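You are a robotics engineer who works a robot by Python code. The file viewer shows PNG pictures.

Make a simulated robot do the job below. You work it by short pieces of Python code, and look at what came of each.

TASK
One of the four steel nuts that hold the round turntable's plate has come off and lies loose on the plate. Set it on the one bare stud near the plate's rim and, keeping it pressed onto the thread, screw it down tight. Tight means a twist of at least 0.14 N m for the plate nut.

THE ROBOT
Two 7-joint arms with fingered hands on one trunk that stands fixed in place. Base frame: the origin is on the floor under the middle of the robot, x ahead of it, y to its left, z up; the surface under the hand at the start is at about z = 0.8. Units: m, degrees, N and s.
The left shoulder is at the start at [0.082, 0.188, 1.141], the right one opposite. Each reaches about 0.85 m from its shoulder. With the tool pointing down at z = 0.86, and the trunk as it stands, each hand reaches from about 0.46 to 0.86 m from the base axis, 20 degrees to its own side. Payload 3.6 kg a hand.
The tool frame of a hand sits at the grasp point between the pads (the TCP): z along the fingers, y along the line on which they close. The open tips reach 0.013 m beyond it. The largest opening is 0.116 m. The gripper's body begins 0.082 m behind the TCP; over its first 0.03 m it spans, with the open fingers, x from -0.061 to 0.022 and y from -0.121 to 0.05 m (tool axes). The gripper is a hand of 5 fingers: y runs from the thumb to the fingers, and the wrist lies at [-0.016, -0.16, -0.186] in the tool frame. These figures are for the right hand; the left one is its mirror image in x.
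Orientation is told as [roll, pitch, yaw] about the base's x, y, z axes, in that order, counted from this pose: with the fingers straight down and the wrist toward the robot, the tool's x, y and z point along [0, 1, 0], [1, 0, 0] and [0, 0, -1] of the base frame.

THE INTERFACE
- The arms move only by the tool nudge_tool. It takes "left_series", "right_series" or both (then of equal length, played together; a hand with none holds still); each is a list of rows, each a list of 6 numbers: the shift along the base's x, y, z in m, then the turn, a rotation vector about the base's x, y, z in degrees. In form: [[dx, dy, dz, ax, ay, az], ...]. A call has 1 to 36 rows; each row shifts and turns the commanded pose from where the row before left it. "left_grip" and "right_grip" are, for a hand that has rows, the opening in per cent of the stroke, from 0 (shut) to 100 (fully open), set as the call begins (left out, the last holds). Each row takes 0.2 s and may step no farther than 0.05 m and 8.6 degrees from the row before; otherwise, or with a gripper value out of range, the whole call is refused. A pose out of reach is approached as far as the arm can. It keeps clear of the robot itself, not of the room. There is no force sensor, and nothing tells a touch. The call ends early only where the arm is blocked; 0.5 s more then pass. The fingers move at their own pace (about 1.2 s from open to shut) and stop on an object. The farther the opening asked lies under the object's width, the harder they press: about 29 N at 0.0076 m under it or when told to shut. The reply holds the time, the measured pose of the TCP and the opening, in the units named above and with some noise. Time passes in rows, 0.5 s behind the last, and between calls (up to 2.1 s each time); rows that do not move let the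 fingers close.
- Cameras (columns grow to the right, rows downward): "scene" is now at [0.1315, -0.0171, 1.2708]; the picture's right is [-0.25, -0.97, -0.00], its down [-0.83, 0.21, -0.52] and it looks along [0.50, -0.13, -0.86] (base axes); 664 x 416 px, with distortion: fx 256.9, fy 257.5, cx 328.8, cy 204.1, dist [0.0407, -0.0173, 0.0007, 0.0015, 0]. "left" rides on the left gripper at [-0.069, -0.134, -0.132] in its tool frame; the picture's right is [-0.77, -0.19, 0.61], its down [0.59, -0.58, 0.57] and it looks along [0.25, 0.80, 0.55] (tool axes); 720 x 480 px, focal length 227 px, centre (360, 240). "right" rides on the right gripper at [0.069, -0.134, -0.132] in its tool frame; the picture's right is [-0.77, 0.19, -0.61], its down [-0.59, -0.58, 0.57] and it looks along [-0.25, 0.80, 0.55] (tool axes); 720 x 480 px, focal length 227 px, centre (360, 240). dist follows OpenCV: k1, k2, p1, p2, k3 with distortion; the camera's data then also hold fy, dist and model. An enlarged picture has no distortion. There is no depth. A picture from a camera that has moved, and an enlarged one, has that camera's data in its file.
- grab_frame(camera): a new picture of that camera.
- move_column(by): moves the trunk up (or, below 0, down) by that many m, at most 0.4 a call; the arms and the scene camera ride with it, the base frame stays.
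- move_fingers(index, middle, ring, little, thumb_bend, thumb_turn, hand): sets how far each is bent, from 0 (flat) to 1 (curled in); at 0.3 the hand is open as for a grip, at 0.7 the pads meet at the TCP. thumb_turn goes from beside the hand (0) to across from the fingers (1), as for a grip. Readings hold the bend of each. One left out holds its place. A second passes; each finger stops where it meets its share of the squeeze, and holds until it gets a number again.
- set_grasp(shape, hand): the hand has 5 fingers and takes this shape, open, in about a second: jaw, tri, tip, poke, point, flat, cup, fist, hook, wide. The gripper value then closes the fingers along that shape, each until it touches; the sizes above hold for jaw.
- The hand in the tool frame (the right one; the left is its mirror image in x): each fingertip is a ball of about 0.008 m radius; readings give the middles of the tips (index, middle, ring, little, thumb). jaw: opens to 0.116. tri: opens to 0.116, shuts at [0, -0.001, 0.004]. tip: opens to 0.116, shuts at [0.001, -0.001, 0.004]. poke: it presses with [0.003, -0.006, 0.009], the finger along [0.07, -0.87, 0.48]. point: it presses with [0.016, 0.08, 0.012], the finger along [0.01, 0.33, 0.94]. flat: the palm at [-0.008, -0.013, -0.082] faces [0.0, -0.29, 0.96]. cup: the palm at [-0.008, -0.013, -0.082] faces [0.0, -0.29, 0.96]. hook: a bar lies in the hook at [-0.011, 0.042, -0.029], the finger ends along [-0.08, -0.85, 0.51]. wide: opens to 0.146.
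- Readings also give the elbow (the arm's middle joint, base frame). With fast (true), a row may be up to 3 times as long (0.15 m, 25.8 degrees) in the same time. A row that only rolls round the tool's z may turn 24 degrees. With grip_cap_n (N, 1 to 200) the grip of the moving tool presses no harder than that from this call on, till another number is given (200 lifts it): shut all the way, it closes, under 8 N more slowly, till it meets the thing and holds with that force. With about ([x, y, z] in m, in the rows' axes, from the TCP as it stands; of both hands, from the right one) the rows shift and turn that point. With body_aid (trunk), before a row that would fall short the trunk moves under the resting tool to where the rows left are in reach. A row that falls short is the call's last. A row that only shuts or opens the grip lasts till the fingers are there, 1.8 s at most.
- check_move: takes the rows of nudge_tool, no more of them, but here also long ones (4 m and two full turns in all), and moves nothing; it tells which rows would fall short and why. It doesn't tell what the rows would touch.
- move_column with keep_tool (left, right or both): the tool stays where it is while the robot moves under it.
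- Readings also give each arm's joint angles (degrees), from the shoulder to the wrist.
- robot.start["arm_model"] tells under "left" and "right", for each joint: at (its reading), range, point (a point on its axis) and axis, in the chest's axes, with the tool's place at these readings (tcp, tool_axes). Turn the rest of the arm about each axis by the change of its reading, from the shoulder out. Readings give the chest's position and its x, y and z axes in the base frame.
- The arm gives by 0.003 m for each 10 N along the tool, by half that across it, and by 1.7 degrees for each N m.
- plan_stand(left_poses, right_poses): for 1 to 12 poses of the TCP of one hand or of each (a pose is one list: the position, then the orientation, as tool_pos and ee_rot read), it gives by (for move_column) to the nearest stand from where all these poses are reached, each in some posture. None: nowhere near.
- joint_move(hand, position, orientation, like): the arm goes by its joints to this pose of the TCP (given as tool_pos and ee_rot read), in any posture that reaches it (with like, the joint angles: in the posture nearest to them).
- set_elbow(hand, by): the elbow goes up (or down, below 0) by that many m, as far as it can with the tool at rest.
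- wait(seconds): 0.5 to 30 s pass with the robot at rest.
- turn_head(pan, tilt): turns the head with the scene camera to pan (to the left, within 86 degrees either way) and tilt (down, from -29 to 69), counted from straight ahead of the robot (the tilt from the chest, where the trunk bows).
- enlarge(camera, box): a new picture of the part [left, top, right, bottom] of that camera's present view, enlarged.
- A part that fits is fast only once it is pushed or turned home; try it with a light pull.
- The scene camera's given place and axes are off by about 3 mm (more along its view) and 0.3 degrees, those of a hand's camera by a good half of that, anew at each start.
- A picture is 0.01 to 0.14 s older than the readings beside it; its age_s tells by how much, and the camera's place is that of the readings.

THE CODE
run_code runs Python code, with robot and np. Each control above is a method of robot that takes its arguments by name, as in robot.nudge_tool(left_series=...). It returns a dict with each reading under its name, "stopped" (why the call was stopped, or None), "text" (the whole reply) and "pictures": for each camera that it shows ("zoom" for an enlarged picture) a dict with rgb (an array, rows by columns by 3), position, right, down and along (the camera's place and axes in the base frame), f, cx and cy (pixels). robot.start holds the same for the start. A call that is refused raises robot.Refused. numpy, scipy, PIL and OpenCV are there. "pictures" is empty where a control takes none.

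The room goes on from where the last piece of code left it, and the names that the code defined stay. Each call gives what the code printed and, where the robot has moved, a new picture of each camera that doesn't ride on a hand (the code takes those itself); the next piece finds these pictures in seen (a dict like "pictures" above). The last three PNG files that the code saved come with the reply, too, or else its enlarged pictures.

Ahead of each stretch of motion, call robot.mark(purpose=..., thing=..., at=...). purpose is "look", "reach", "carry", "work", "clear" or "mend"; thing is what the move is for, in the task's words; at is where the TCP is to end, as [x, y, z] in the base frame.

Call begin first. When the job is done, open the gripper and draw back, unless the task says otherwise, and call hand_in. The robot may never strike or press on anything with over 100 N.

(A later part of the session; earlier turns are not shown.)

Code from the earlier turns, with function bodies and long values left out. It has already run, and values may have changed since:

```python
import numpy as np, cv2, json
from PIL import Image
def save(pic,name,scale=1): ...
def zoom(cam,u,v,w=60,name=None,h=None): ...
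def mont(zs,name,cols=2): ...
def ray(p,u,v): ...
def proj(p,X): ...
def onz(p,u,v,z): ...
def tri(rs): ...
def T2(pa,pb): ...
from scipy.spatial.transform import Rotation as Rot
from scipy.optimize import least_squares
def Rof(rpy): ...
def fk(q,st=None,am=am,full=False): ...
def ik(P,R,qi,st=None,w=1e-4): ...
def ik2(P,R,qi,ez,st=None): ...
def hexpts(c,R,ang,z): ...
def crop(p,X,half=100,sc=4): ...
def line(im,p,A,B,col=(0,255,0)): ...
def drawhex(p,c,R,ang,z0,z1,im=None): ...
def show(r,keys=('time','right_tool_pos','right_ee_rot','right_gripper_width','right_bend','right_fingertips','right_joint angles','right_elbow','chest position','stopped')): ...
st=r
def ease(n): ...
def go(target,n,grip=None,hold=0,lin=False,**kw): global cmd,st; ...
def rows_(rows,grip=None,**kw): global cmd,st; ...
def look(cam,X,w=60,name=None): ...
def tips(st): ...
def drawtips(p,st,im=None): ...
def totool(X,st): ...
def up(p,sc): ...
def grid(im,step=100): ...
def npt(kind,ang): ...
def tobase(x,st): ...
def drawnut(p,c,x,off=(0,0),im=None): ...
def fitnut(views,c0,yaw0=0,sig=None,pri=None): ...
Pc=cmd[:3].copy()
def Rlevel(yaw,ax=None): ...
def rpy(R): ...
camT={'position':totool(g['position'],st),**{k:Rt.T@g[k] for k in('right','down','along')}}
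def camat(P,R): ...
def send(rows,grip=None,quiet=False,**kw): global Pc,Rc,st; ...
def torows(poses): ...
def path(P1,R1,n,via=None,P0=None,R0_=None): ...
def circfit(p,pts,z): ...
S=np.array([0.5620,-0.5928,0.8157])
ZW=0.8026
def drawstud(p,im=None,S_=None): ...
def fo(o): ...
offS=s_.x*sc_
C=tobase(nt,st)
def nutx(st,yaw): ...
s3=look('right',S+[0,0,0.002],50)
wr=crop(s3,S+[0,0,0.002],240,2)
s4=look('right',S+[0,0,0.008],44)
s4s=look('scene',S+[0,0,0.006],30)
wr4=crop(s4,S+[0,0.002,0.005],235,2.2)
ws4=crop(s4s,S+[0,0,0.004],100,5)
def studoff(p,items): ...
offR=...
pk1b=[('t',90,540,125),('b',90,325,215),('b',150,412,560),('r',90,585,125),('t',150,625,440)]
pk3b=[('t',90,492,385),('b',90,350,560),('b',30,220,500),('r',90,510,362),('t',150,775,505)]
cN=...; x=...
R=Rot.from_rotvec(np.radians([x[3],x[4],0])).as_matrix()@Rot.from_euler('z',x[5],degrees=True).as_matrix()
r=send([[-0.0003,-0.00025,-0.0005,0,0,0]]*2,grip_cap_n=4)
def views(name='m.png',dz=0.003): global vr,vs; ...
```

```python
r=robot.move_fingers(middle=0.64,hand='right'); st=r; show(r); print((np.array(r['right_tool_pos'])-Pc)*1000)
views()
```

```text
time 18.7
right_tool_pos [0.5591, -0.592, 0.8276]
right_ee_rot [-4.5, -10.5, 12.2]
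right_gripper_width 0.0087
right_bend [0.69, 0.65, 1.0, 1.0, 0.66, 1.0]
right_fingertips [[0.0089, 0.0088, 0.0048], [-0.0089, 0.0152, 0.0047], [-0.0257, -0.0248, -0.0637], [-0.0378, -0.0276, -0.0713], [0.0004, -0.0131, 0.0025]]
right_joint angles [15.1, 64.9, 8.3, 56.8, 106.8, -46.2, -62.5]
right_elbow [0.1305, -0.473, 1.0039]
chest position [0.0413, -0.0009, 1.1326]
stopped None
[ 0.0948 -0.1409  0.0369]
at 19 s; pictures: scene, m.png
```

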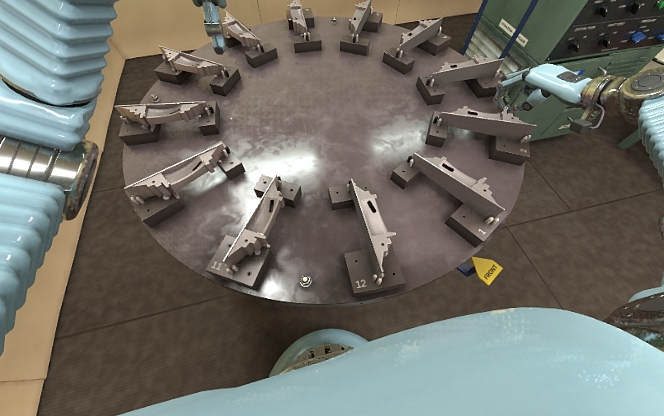

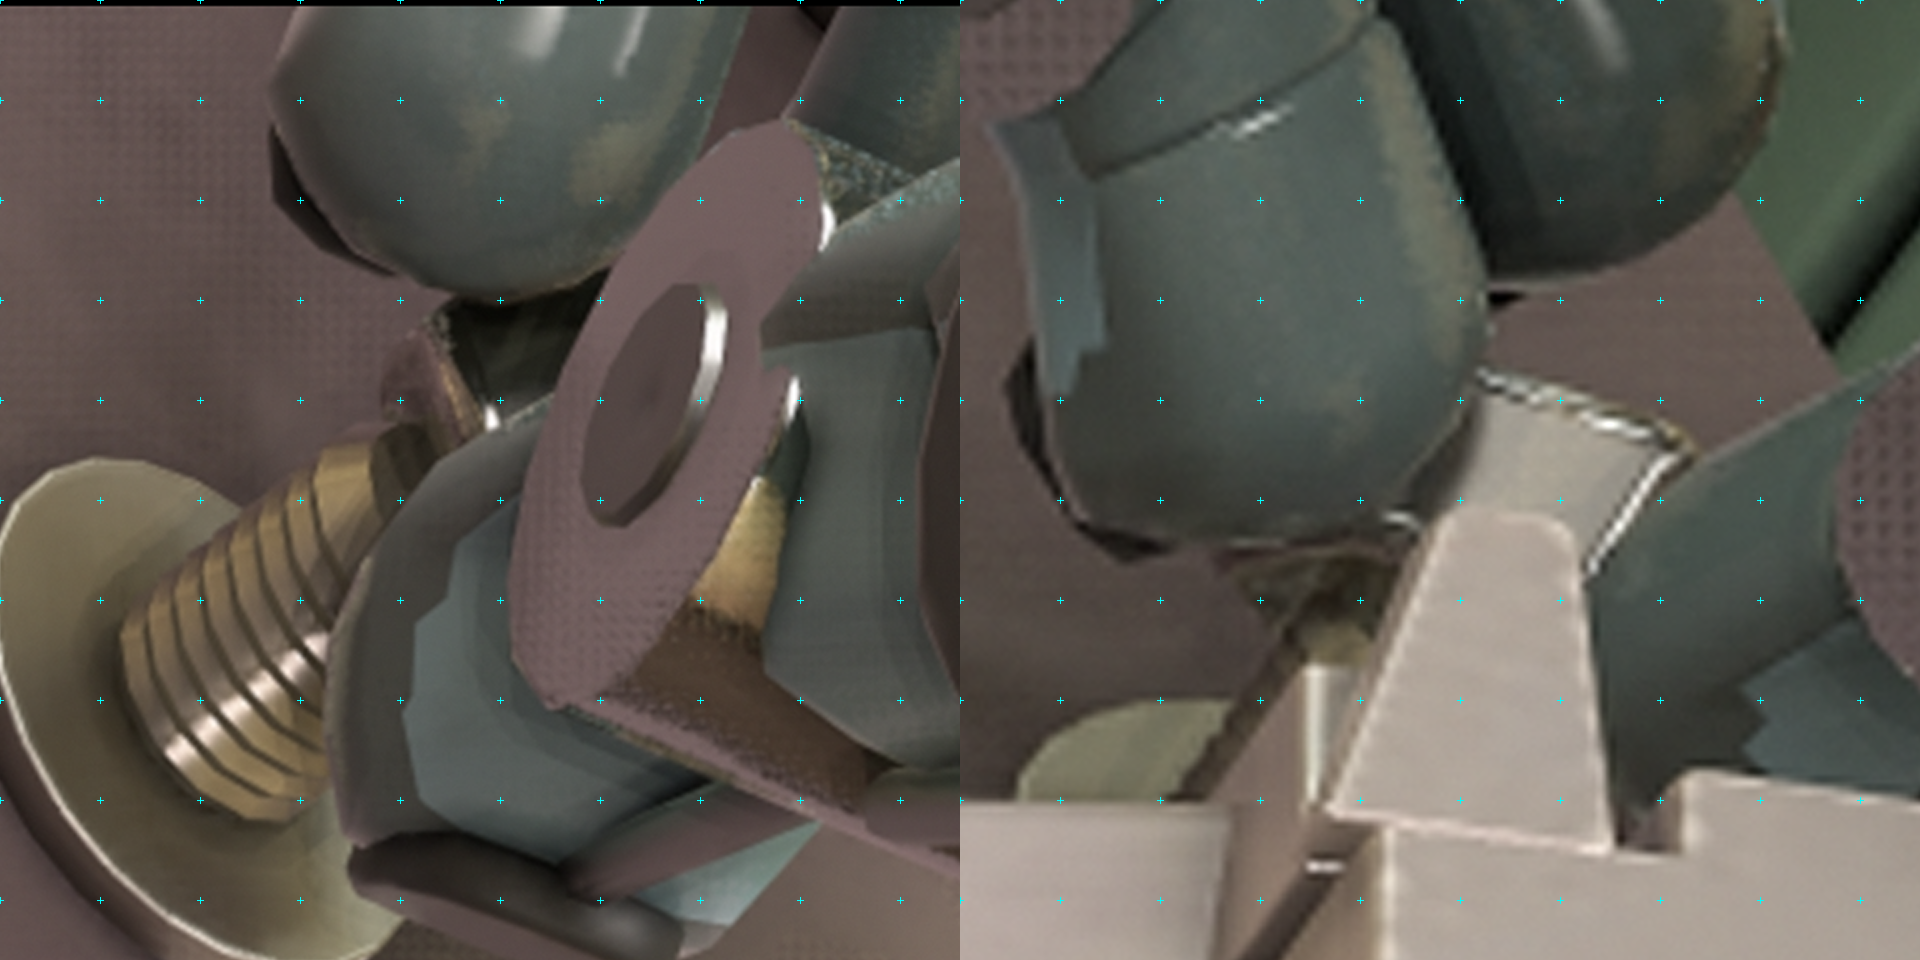

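```python
s4=look('right',S+[0,0,0.004],40); s4s=look('scene',S+[0,0,0.003],30)
wr5=crop(s4,S+[0,0.002,0.003],170,3); ws5=crop(s4s,S+[0,0,0.002],80,6.5)
def gam(im,g=0.6): return (255*(im/255.)**g).astype(np.uint8)
# average a few frames against the grain
def avg(cam,X,w,n=4):
    ps=[look(cam,X,w) for _ in range(n)]; p=dict(ps[0]); p['rgb']=np.mean([q['rgb'] for q in ps],0).astype(np.uint8); return p
Image.fromarray(grid(gam(wr5['rgb']))).save('w1.png');Image.fromarray(grid(gam(ws5['rgb']))).save('w3.png')
save(look('right',S+[0,0,0.004],130),'m.png',2)
```

```text
at 19 s; pictures: w1.png, w3.png, m.png
```

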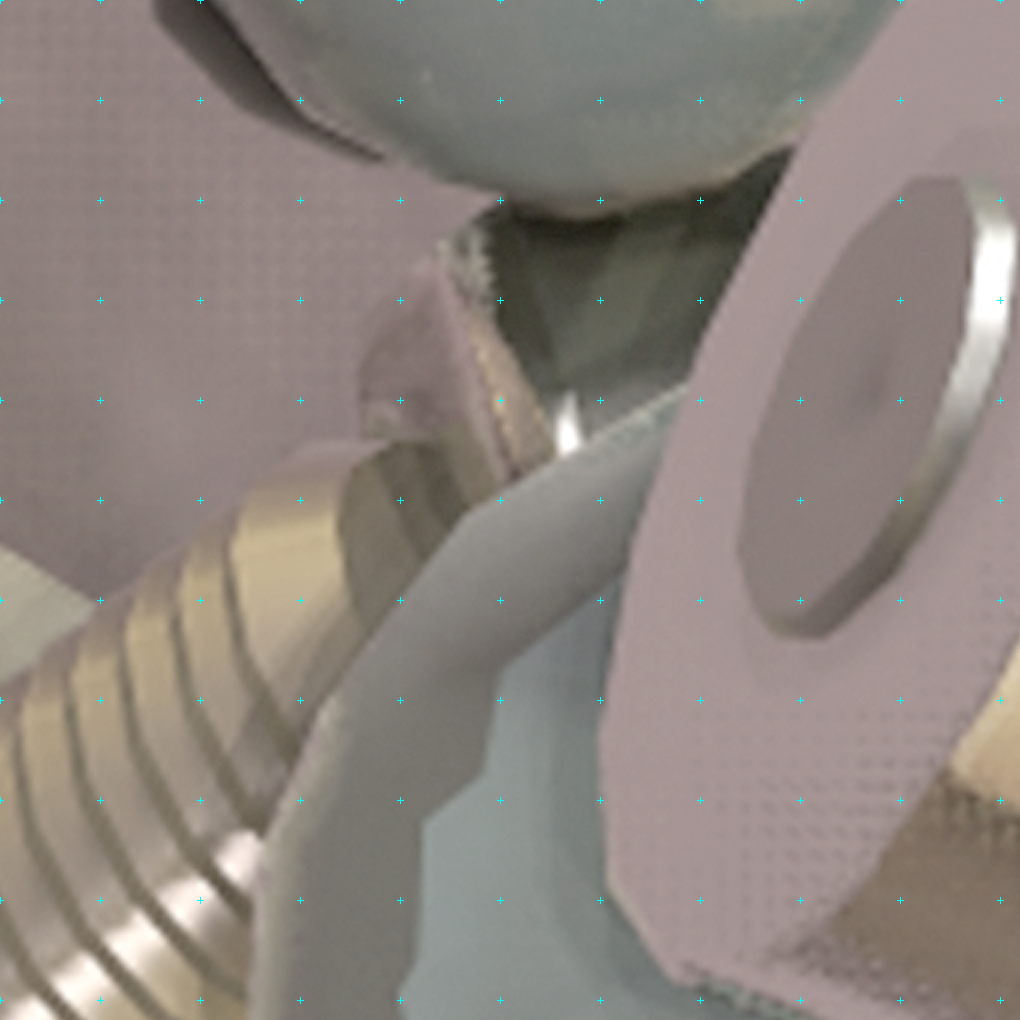

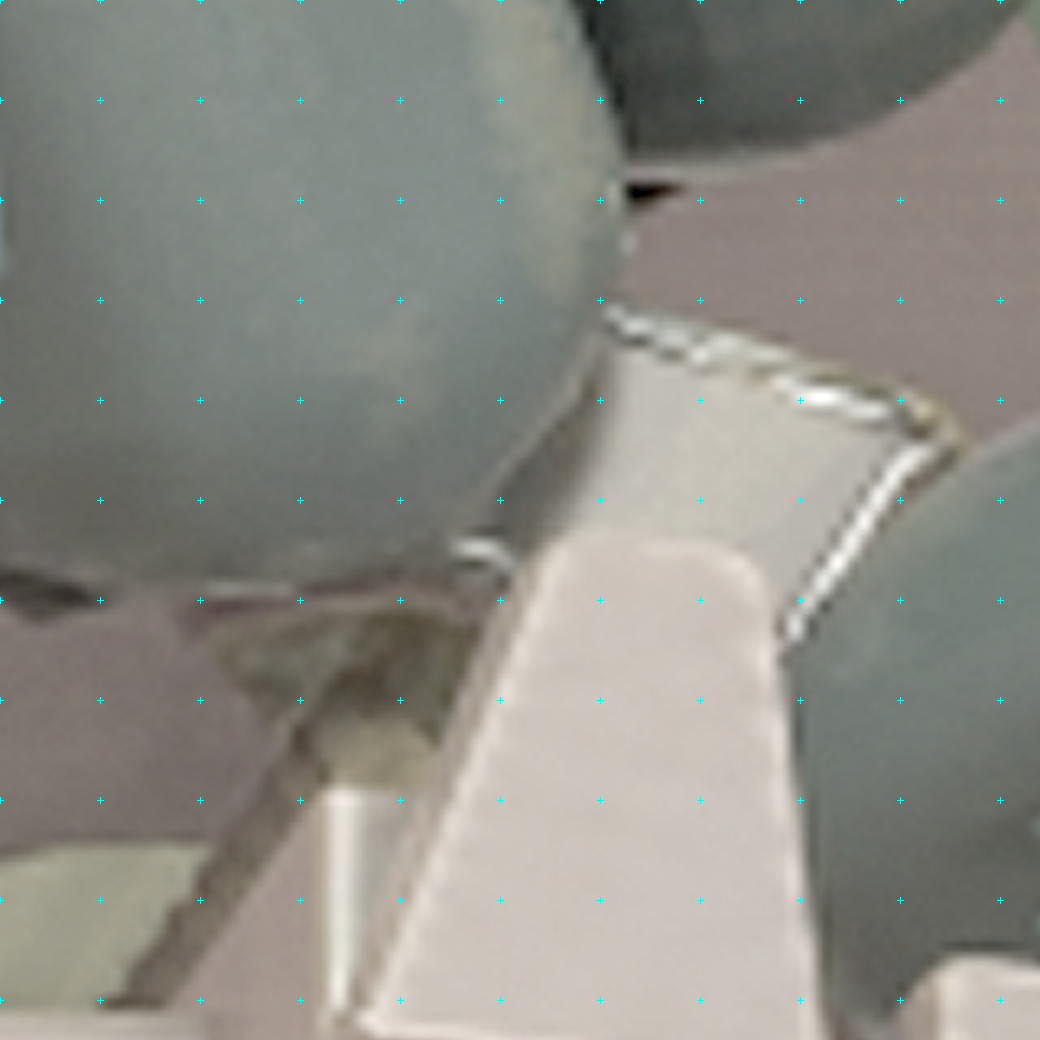

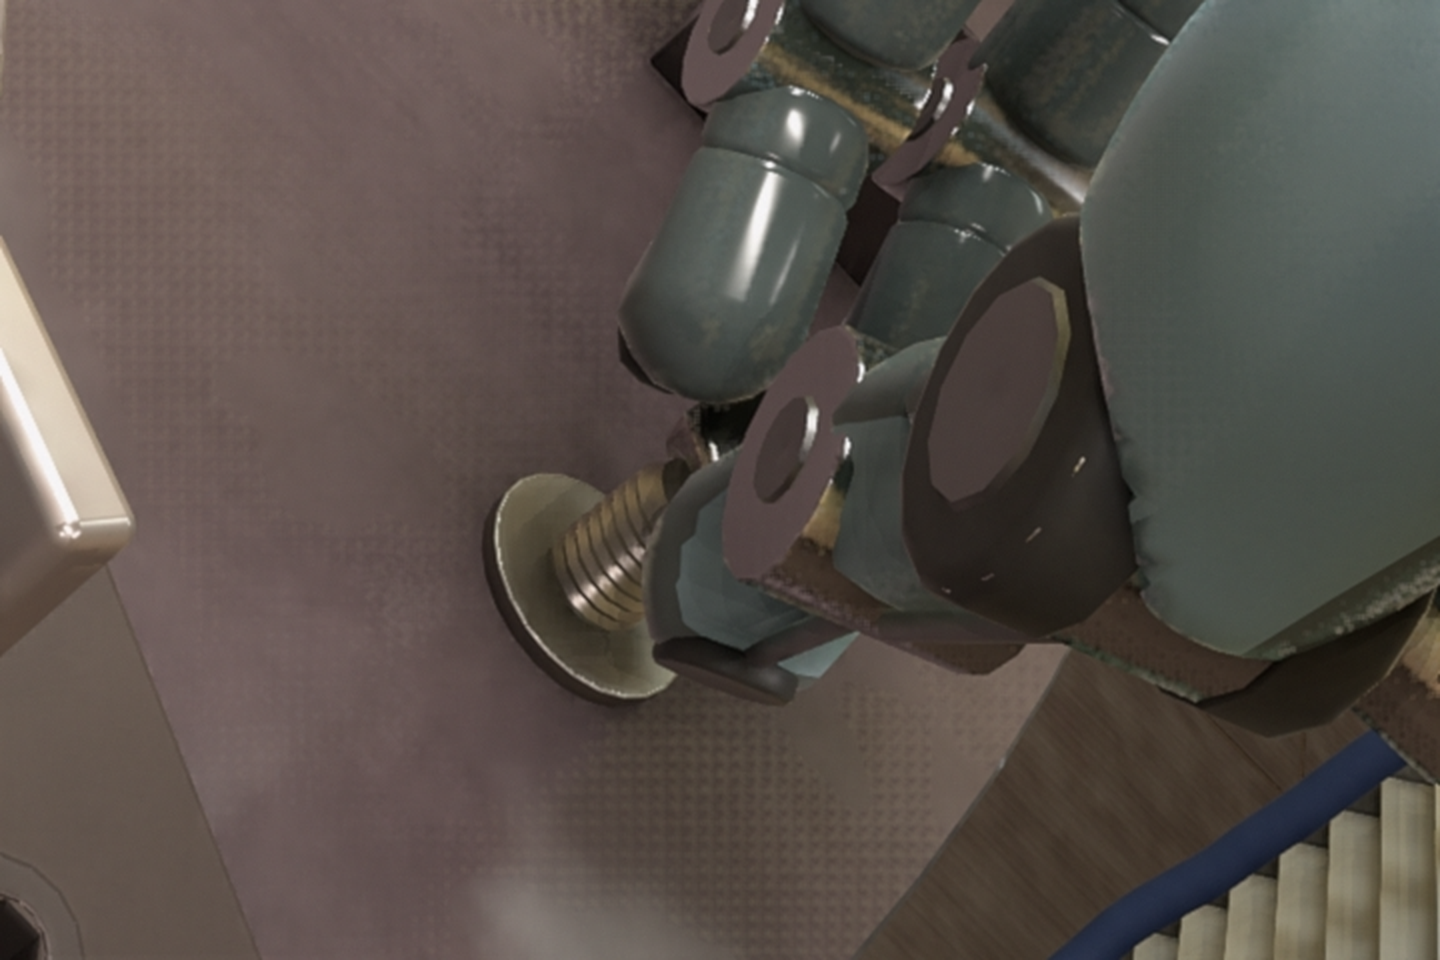

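```python
offR=studoff(wr5,[([(420,441),(385,446),(350,472),(337,520),(345,580),(365,630)],S[2],0.004),([(0,545),(50,572),(98,603)],ZW,0.0104),([(240,505),(232,560),(242,650),(290,740)],S[2]-0.0014,0.005)])
print(proj(wr5,S))
def fitnut2(views,c0,r0,sig,pri):
    def f(x):
        R=Rot.from_rotvec(np.radians([x[3],x[4],0])).as_matrix()@Rot.from_euler('z',x[5],degrees=True).as_matrix();res=[]
        sc=np.array([0.97,0.97,0.96])
        for i,(p,pk) in enumerate(views):
            dist=(c0-p['position'])@p['along']; s=dist/p['f']*1000
            off=x[6+2*i:8+2*i]
            for kind,ang,u,v in pk:
                res+=list(((proj(p,c0+x[:3]/1000+R@(sc*npt(kind,ang)))[0]-[u,v])*s+off)/0.4)
            res+=list((off-pri[i])/sig[i])
        return np.array(res)
    x0=np.zeros(6+2*len(views));x0[3:6]=r0
    s=least_squares(f,x0,loss='soft_l1'); x=s.x
    print('c',(c0+x[:3]/1000-S)*1000,'tilt x,y / yaw',x[3:6],'off',x[6:],'rms',np.sqrt(np.mean(s.fun**2))); print(np.round(s.fun,1))
    return c0+x[:3]/1000,x
pk3c=[('t',90,610,330),('t',150,950,440),('b',90,455,565),('b',30,180,615),('b',150,775,690)]
pk1c=[('b',90,455,235),('b',30,365,360)]
cN,x=fitnut2([(wr5,pk1c),(ws5,pk3c)],S+[0.004,-0.004,0.003],[40,30,10],[0.3,0.15],[offR,offS])
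mont([drawnut(wr5,cN,x,x[6:8],gam(wr5['rgb'])),drawnut(ws5,cN,x,x[8:10],gam(ws5['rgb']))],'m.png')
R=Rot.from_rotvec(np.radians([x[3],x[4],0])).as_matrix()@Rot.from_euler('z',x[5],degrees=True).as_matrix()
print(np.array([cN+R@npt('b',a_)-S for a_ in range(30,390,60)])*1000, (cN+R@[0,0,-0.0042]-S)*1000,R[:,2])
print((tips(st)-S)*1000)
```

```text
[ 0.2407 -0.9198] [-0.09 -0.14 -0.12 -0.13 -0.15 -0.19  0.11  0.11  0.13  0.12  0.27  0.65
  0.63]
[[477.8994 670.5689]]
c [ 1.2941 -3.3075  0.4999] tilt x,y / yaw [44.877  32.8564  0.5591] off [ 0.2146 -0.9008  1.7201  2.8538] rms 0.7520860408386698
[ 0.3  0.6 -0.2 -0.8 -0.1  0.1 -0.9 -0.7  0.2  0.9 -1.7 -0.5  1.8  0.4
  0.6  0.2  0.  -0. ]
[[ 7.2978  4.3272 -2.4098]
 [ 1.3139  5.9396  4.658 ]
 [-6.5425  0.8353  5.4218]
 [-8.415  -5.8814 -0.8821]
 [-2.4311 -7.4938 -7.9499]
 [ 5.4253 -2.3895 -8.7137]] [-0.7536 -0.5107 -1.8718] [ 0.4875 -0.6659  0.5647]
[[  4.7385  11.1438   8.112 ]
 [ 14.3711  -4.9207  10.7495]
 [-34.0463 -27.0335  71.8035]
 [-35.8327 -39.1511  79.6764]
 [-15.083   -1.6268   7.0313]]
at 19 s; pictures: none, as the robot has not moved
```

```python
def Rx_(x): return Rot.from_rotvec(np.radians([x[3],x[4],0])).as_matrix()@Rot.from_euler('z',x[5],degrees=True).as_matrix()
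th=np.linspace(0,2*np.pi,48,endpoint=False)
def pen(c,R,rb=0.005,rs=0.0048):
    P=np.concatenate([np.stack([rb*np.cos(th),rb*np.sin(th),np.full(48,z)],1) for z in (-0.0039,-0.002,0,0.002)])@R.T+c-S
    rr=np.linalg.norm(P[:,:2],axis=1)
    dd=np.minimum(np.minimum(rs-rr,-P[:,2]),((0.004-rr)-P[:,2]*0.8)/1.28)
    return dd
def fit3(views,c0,r0,sig,pri):
    def f(x):
        R=Rx_(x);res=[];sc=np.array([0.97,0.97,0.96]);c=c0+x[:3]/1000
        for i,(p,pk) in enumerate(views):
            s=((c0-p['position'])@p['along'])/p['f']*1000; off=x[6+2*i:8+2*i]
            for kind,ang,u,v in pk: res+=list(((proj(p,c+R@(sc*npt(kind,ang)))[0]-[u,v])*s+off)/0.4)
            res+=list((off-pri[i])/sig[i])
        res+=list(np.maximum(pen(c,R),0)*1000/0.3)
        return np.array(res)
    x0=np.zeros(6+2*len(views));x0[3:6]=r0
    s=least_squares(f,x0); x=s.x
    print('c',(c0+x[:3]/1000-S)*1000,'tilt x,y / yaw',x[3:6],'off',x[6:],'cost',s.cost); print(np.round(s.fun[:18],1))
    return c0+x[:3]/1000,x
cN,x=fit3([(wr5,pk1c),(ws5,pk3c)],S+[0.003,-0.005,0.001],[42,30,0],[0.3,0.15],[offR,offS])
R=Rx_(x); print('axis',R[:,2],'max pen',pen(cN,R).max()*1000)
print('tips in nut frame',((tips(st)-cN)@R*1000)[[0,1,4]])
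mont([drawnut(wr5,cN,x,x[6:8],gam(wr5['rgb'])),drawnut(ws5,cN,x,x[8:10],gam(ws5['rgb']))],'m.png')
import matplotlib; matplotlib.use('Agg'); import matplotlib.pyplot as plt
uu=np.array([R[0,2],R[1,2],0]);uu/=np.linalg.norm(uu);vv=np.cross([0,0,1],uu)
fig,ax=plt.subplots(1,2,figsize=(14,7))
def pl(P,**k):
    P=(np.array(P)-S)*1000; ax[0].plot(P@uu,P[:,2],**k); ax[1].plot(P[:,0],P[:,1],**k)
for kind in 'tb': pl([cN+R@npt(kind,a_) for a_ in range(30,391,60)],c='g' if kind=='t' else 'r')
for z in (-0.004,0.004): pl([cN+R@[0.005*np.cos(t),0.005*np.sin(t),z] for t in np.r_[th,0]],c='k')
ax[0].plot([-5,-5,-4,4,5,5],[-13,-1.2,0,0,-1.2,-13],'b');ax[1].add_patch(plt.Circle((0,0),5,fill=False,color='b'))
for T,nm in zip(tips(st)[[0,1,4]],'imt'):
    T=(T-S)*1000; ax[0].add_patch(plt.Circle((T@uu,T[2]),7.5,fill=False));ax[0].text(T@uu,T[2],nm);ax[1].add_patch(plt.Circle(T[:2],7.5,fill=False));ax[1].text(*T[:2],nm)
for a_ in ax:a_.set_aspect('equal');a_.grid()
plt.savefig('p.png');print(uu)
```

```text
c [ 2.8158 -3.9944  0.0542] tilt x,y / yaw [41.4266 33.4537  6.2271] off [ 0.0423 -0.9481  1.8028  2.9596] cost 8.126708098028342
[ 0.6  1.7  0.3 -1.6 -0.7 -0.1 -1.3 -1.1 -0.1  0.4 -1.6 -0.4  0.8 -0.9
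  0.8  0.2  0.6  0.7]
axis [ 0.5034 -0.6234  0.5984] max pen 0.22690515985103932
tips in nut frame [[  2.3591  16.7009  -3.6472]
 [  5.0263   7.7348  12.7938]
 [-17.7168   4.5761  -6.3111]]
Traceback (most recent call last):
  File "code38", line 26, in <module>
    import matplotlib; matplotlib.use('Agg'); import matplotlib.pyplot as plt
    ^^^^^^^^^^^^^^^^^
ModuleNotFoundError: No module named 'matplotlib'
at 19 s; pictures: none, as the robot has not moved
```

```python
def diagram(cN,R,T3,name='p.png',uu=None):
    if uu is None: uu=np.array([R[0,2],R[1,2],0]);uu/=np.linalg.norm(uu)
    im=np.full((800,1600,3),255,np.uint8);k=16
    def A(P): P=(np.atleast_2d(P)-S)*1000; return np.stack([400+k*(P@uu),400-k*P[:,2]],1).astype(np.int32),np.stack([1200+k*P[:,0],400-k*P[:,1]],1).astype(np.int32)
    def pl(P,c):
        for q in A(np.array(P)): cv2.polylines(im,[q],False,c,1,cv2.LINE_AA)
    for kind in 'tb': pl([cN+R@npt(kind,a_) for a_ in range(30,391,60)],(0,150,0) if kind=='t' else (255,0,0))
    for a_ in range(30,390,60): pl([cN+R@npt(kk,a_) for kk in 'tb'],(0,150,150))
    for z in (-0.004,0.004): pl([cN+R@[0.005*np.cos(t),0.005*np.sin(t),z] for t in np.r_[th,0]],(0,0,0))
    cv2.polylines(im,[np.array([[400+k*a_,400-k*b_] for a_,b_ in zip([-10.4,-5,-5,-4,4,5,5,10.4],[-13,-13,-1.2,0,0,-1.2,-13,-13])],np.int32)],False,(0,0,255),2);cv2.circle(im,(1200,400),5*k,(0,0,255),2)
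    for T,nm in zip(T3,'imt'):
        for q in A(T): cv2.circle(im,tuple(int(v) for v in q[0]),int(7.5*k),(120,0,120),1);cv2.putText(im,nm,tuple(int(v) for v in q[0]),0,1,(120,0,120),2)
    Image.fromarray(im).save(name)
diagram(cN,R,tips(st)[[0,1,4]])
mont([drawtips(wr5,st,drawnut(wr5,cN,x,x[6:8],gam(wr5['rgb']))),drawnut(ws5,cN,x,x[8:10],gam(ws5['rgb']))],'m.png')
```

```text
at 19 s; pictures: p.png
```

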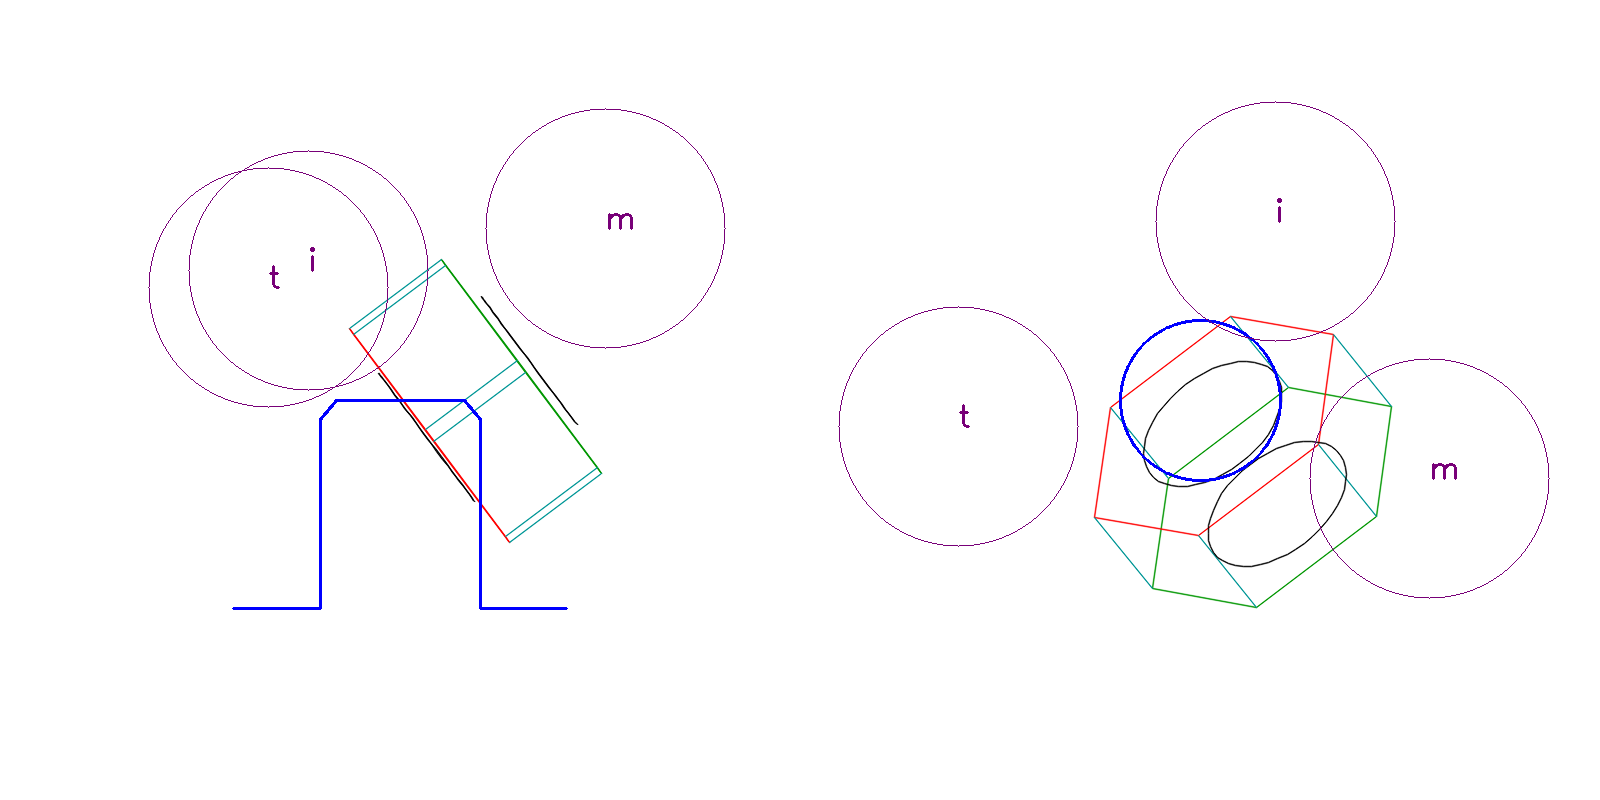

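```python
uu=np.array([0.628,-0.778,0]);vv=np.array([0.778,0.628,0]);zz=np.array([0,0,1.])
def uvz(u,v,z,n=2,**kw):
    dd=(uu*u+vv*v+zz*z)/1000/n
    return send([[*dd,0,0,0]]*n,**kw)
def tuv(): return np.round((tips(st)[[0,1,4]]-S)@np.array([uu,vv,zz]).T*1000,1)
def views(name='m.png',dz=0.003):
    global vr,vs
    a_=look('right',S+[0,0,dz],56); b_=look('scene',S+[0,0,dz],30)
    vr=crop(a_,S+[0,0.001,dz],240,2); vs=crop(b_,S+[0,0,dz],96,5)
    mont([grid(gam(vr['rgb'],0.75)),grid(gam(vs['rgb'],0.75))],name)
print(tuv())
r=uvz(-3.5,-0.8,0.8,3); print(tuv(),r['right_bend']); views()
```

```text
[[ -5.7  10.7   8.1]
 [ 12.9   8.1  10.7]
 [ -8.2 -12.8   7. ]]
t 19.8 cmd [ 0.5562 -0.5896  0.8284] [ -4.8 -10.5  12.4] err mm [ 0.  -0.3  0.3] rot [-4.5, -10.5, 12.2] w 0.0082 stop None
[[ -9.1   9.7   9.2]
 [ 10.2   8.2  11.9]
 [-11.3 -14.    8.7]] [0.69, 0.64, 1.0, 1.0, 0.66, 1.0]
at 20 s; pictures: scene, m.png
```

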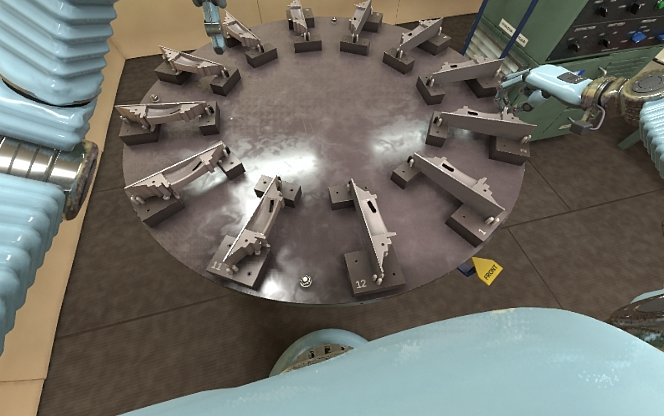

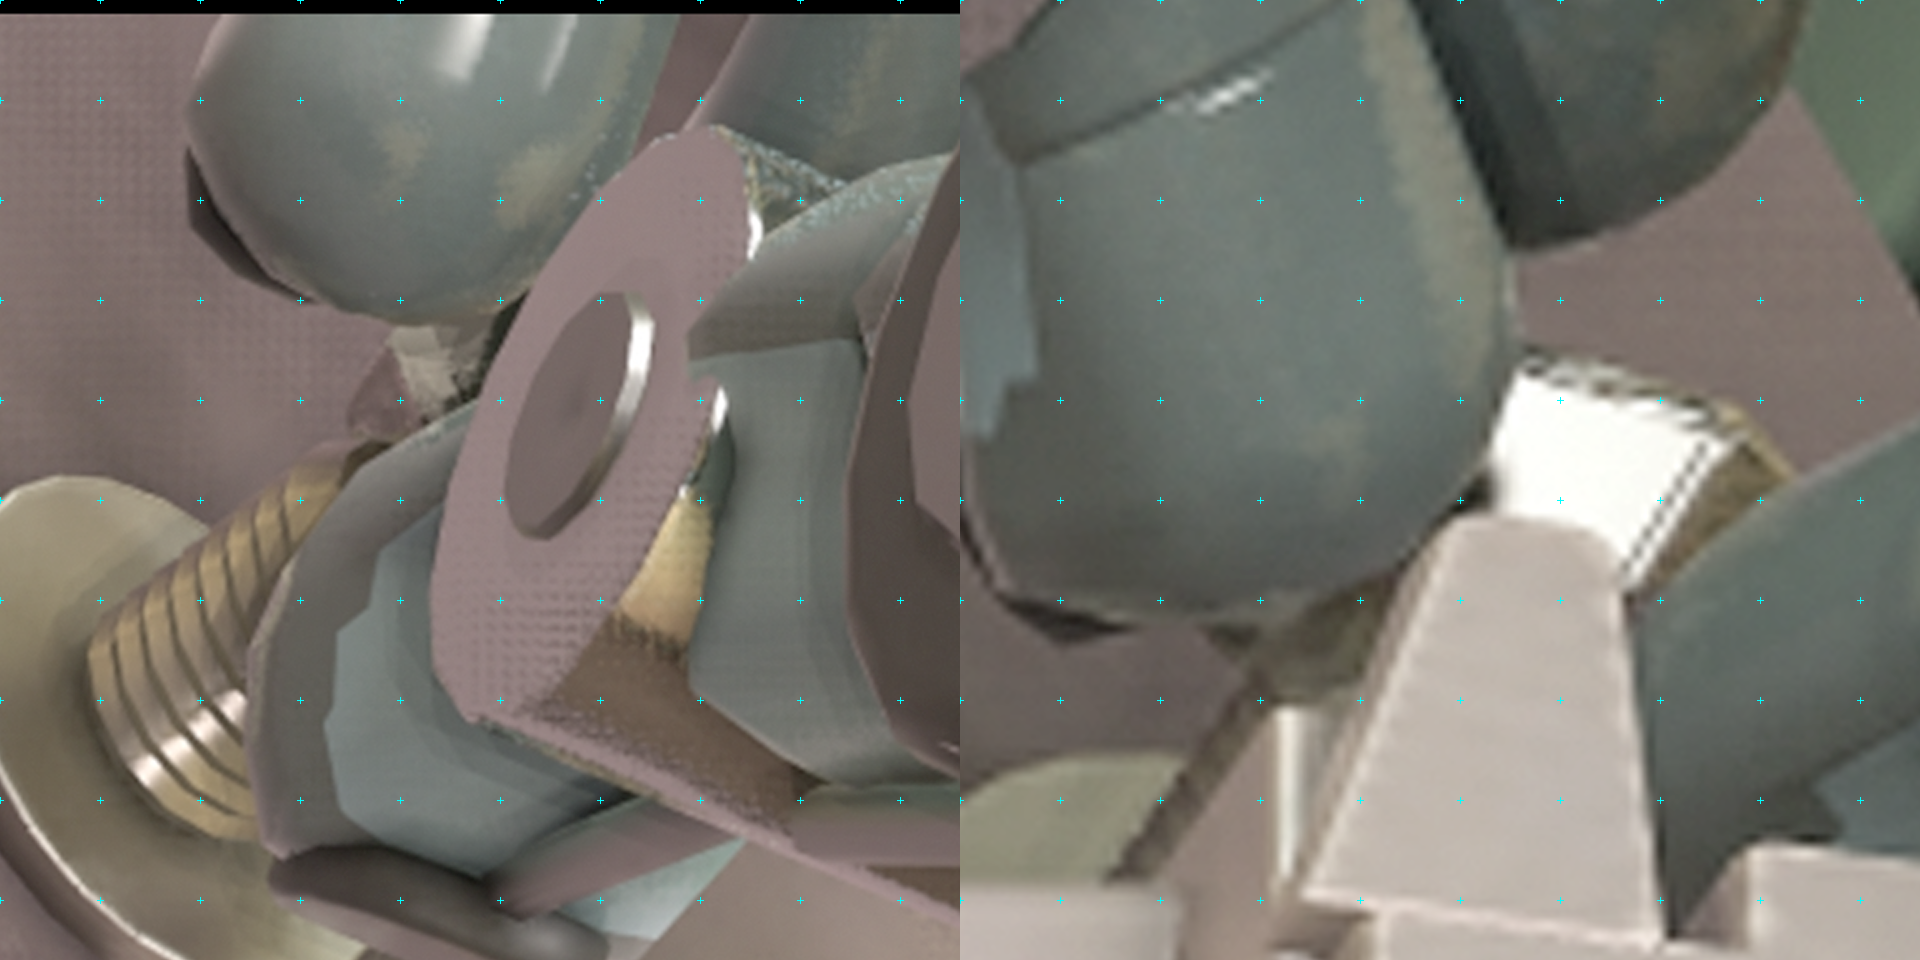

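```python
def remap(p0,p1,pk): return [(k,a_,p1['cx']+(u-p0['cx'])/p0['f']*p1['f'],p1['cy']+(v-p0['cy'])/p0['f']*p1['f']) for k,a_,u,v in pk]
print(np.round([q[2:] for q in remap(ws5,vs,pk3c)]))
offR=studoff(vr,[([(0,502),(25,482),(70,476),(120,485),(165,502),(208,527),(0,765),(40,845),(100,910),(160,950)],ZW,0.0104),([(90,650),(88,700),(120,770),(170,820),(220,838)],ZW,0.005)])
cN,x=fit3([(vr,[('b',90,392,330),('b',30,345,415)]),(vs,[('t',90,555,378),('t',150,775,435),('b',30,222,615),('t',210,860,520)])],S+[0.003,-0.005,0.001],[42,35,5],[0.3,0.15],[offR,offS])
R=Rx_(x);print(R[:,2],np.degrees(np.arccos(R[2,2])))
diagram(cN,R,tips(st)[[0,1,4]],uu=uu)
mont([drawnut(vr,cN,x,x[6:8],gam(vr['rgb'])),drawnut(vs,cN,x,x[8:10],gam(vs['rgb']))],'m.png')
```

```text
[[524. 354.]
 [786. 438.]
 [405. 535.]
 [193. 573.]
 [651. 631.]]
[-0.6434 -0.3422] [ 0.07  0.18  0.03 -0.09 -0.07 -0.02  0.12  0.56  0.46  0.15 -0.43 -0.35
 -0.35 -0.37 -0.47]
c [ 2.9869 -3.4952  0.7234] tilt x,y / yaw [32.8934 37.0266 13.0797] off [-0.7151 -0.1589  1.8851  3.0198] cost 32.364353774987265
[ 0.6  2.7 -0.3 -3.5 -0.2  0.6 -4.6 -1.7  1.4 -0.1 -1.4 -2.5  1.6  1.4
  1.1  1.1  0.   0. ]
[ 0.5687 -0.5052  0.6491] 49.52725227117673
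at 20 s; pictures: p.png, m.png
```

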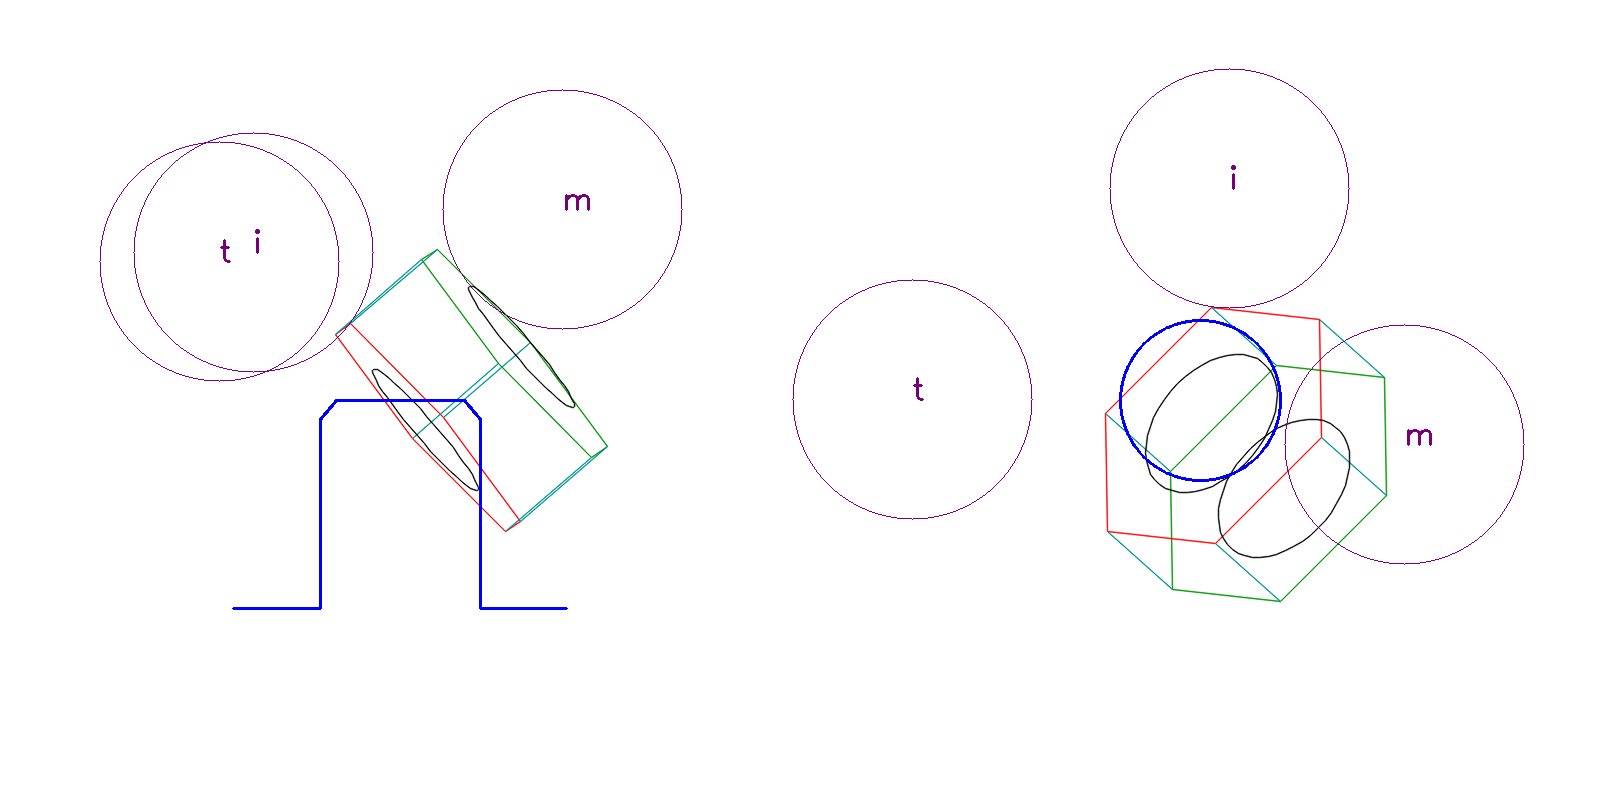

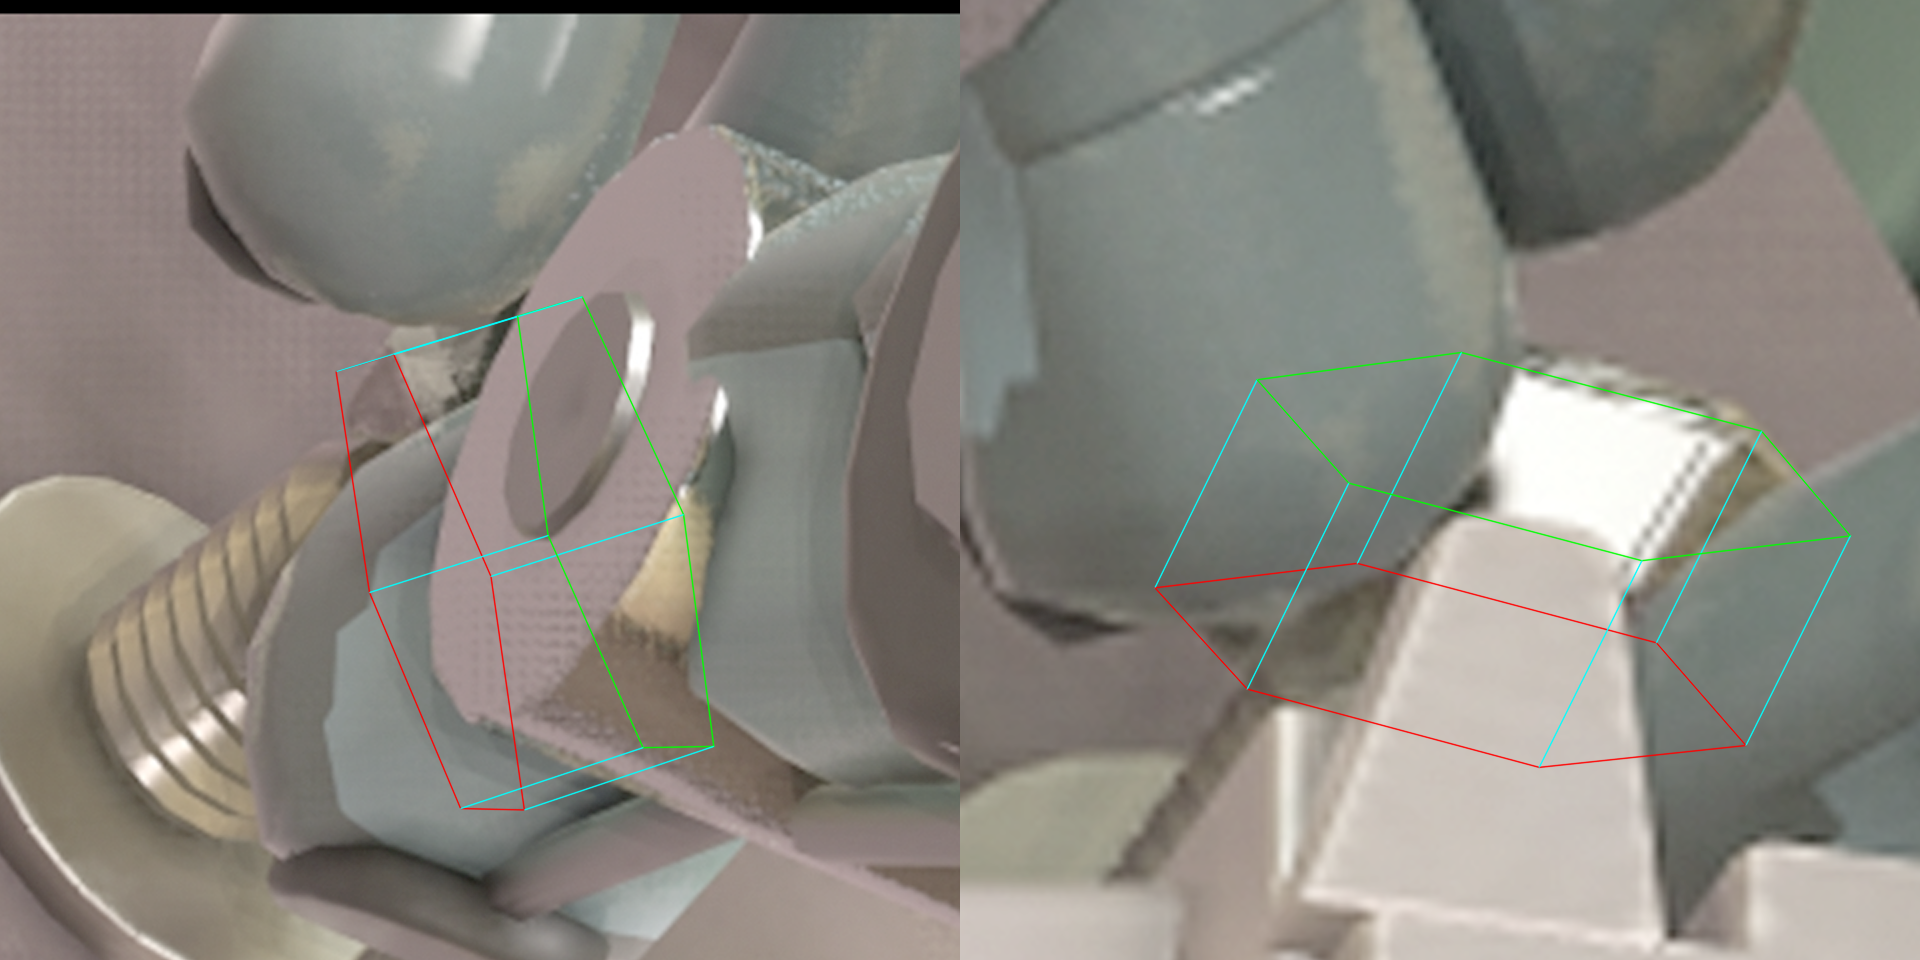

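```python
def shifted(p,off):
    q=dict(p); s=((S-p['position'])@p['along'])/p['f']*1000; q['cx']=p['cx']+off[0]/s; q['cy']=p['cy']+off[1]/s; return q
b_=look('scene',S+[0,0,0.012],44); vs2=up(b_,2)
a_=look('right',S+[0,0,0.012],90); vr2=up(a_,1.8)
im1=drawstud(shifted(vs2,offS),drawtips(shifted(vs2,offS),st,gam(vs2['rgb'],0.8)))
im2=drawstud(shifted(vr2,offR),drawtips(shifted(vr2,offR),st,gam(vr2['rgb'],0.8)))
Image.fromarray(im1).save('w1.png');Image.fromarray(im2).save('w2.png'); print(vs2['f']/((S-vs2['position'])@vs2['along'])/1000)
```

```text
11.36772195342146
at 20 s; pictures: w1.png, w2.png
```

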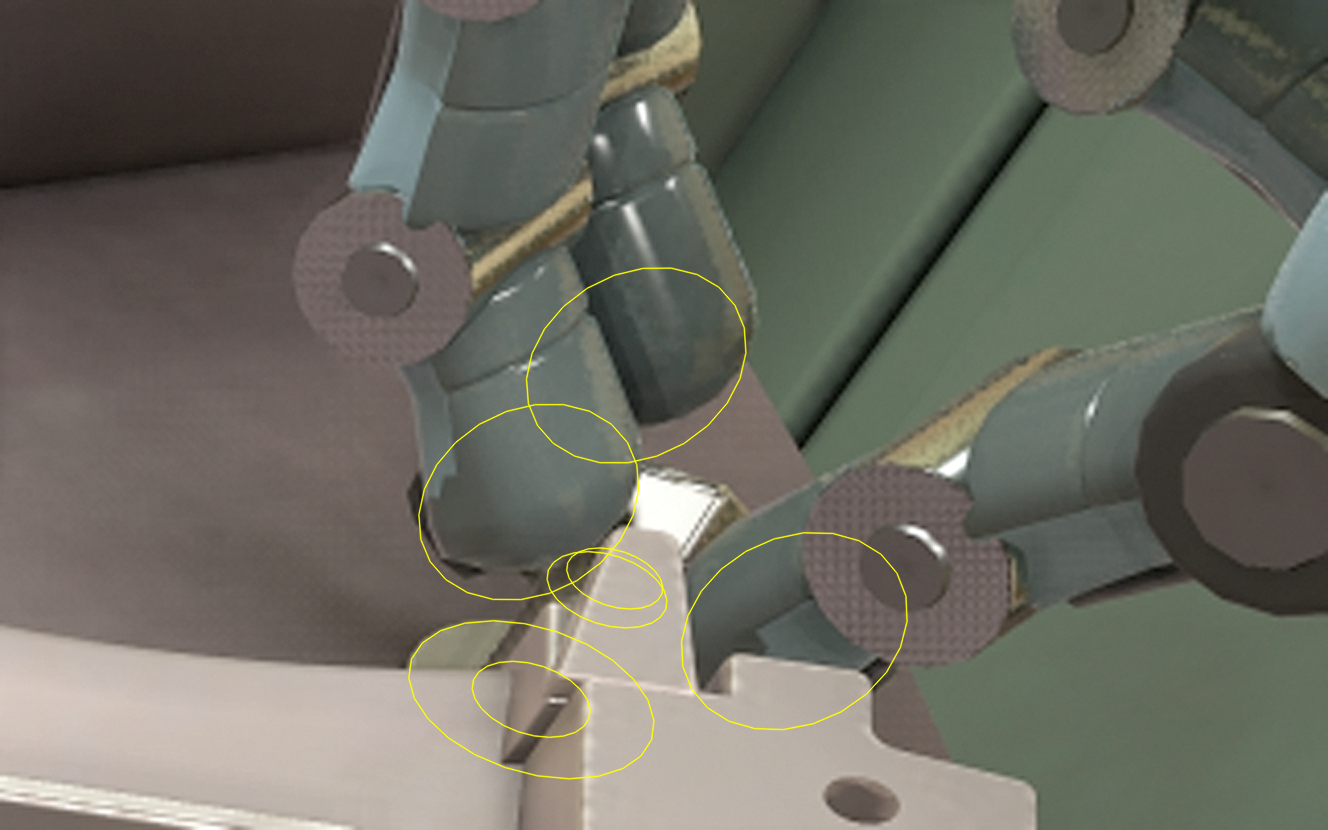

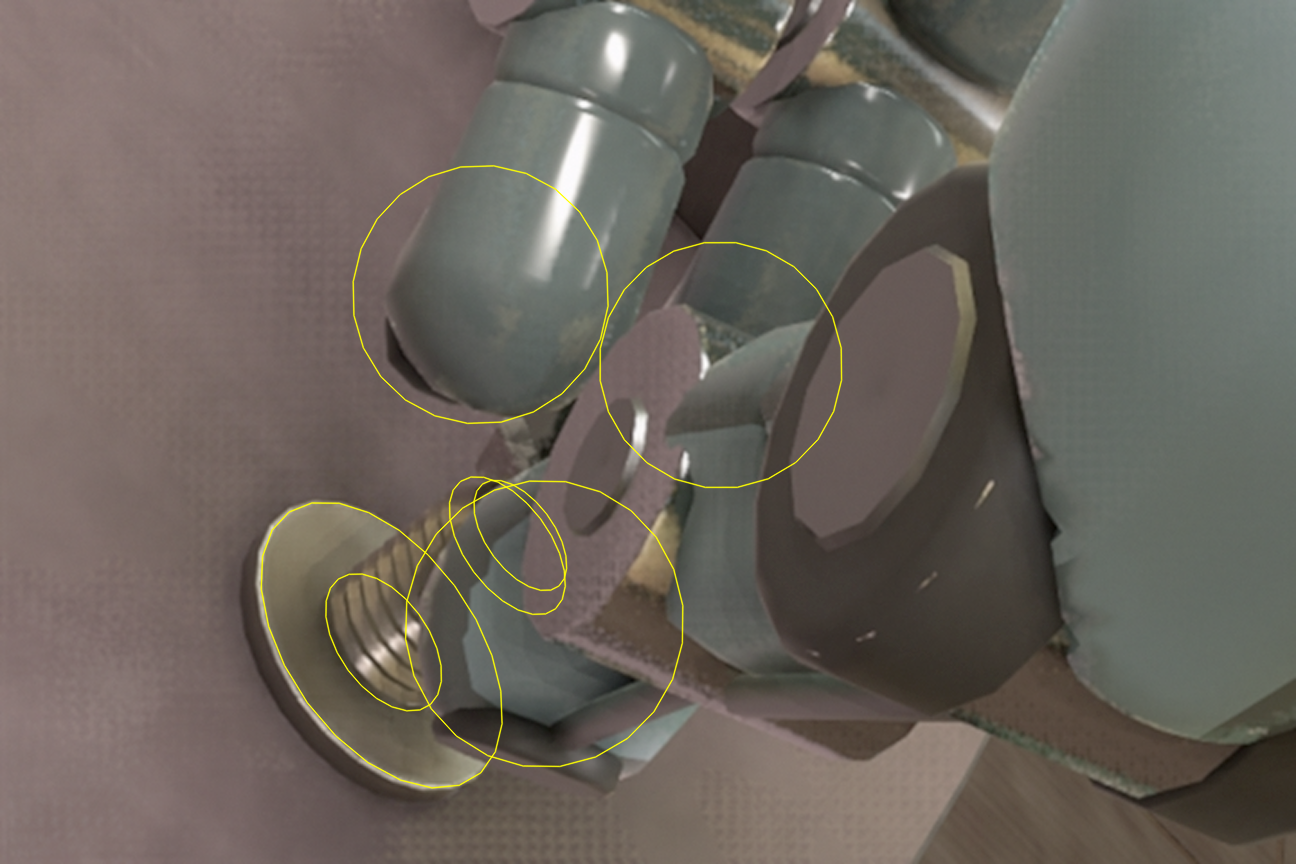

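```python
r=robot.move_fingers(middle=0.685,hand='right'); st=r; print(r['right_bend'],r['right_fingertips'],(np.array(r['right_tool_pos'])-Pc)*1000); print(tuv())
views()
```

```text
[0.69, 0.67, 1.0, 1.0, 0.66, 1.0] [[0.0089, 0.0088, 0.0048], [-0.0101, 0.0126, 0.0055], [-0.0257, -0.0248, -0.0637], [-0.0378, -0.0276, -0.0713], [-0.0001, -0.0131, 0.002]] [ 0.2152 -0.5615  0.6369]
[[ -8.8   9.7   9.5]
 [  9.8   4.4  11. ]
 [-10.9 -14.    9. ]]
at 21 s; pictures: scene, m.png
```

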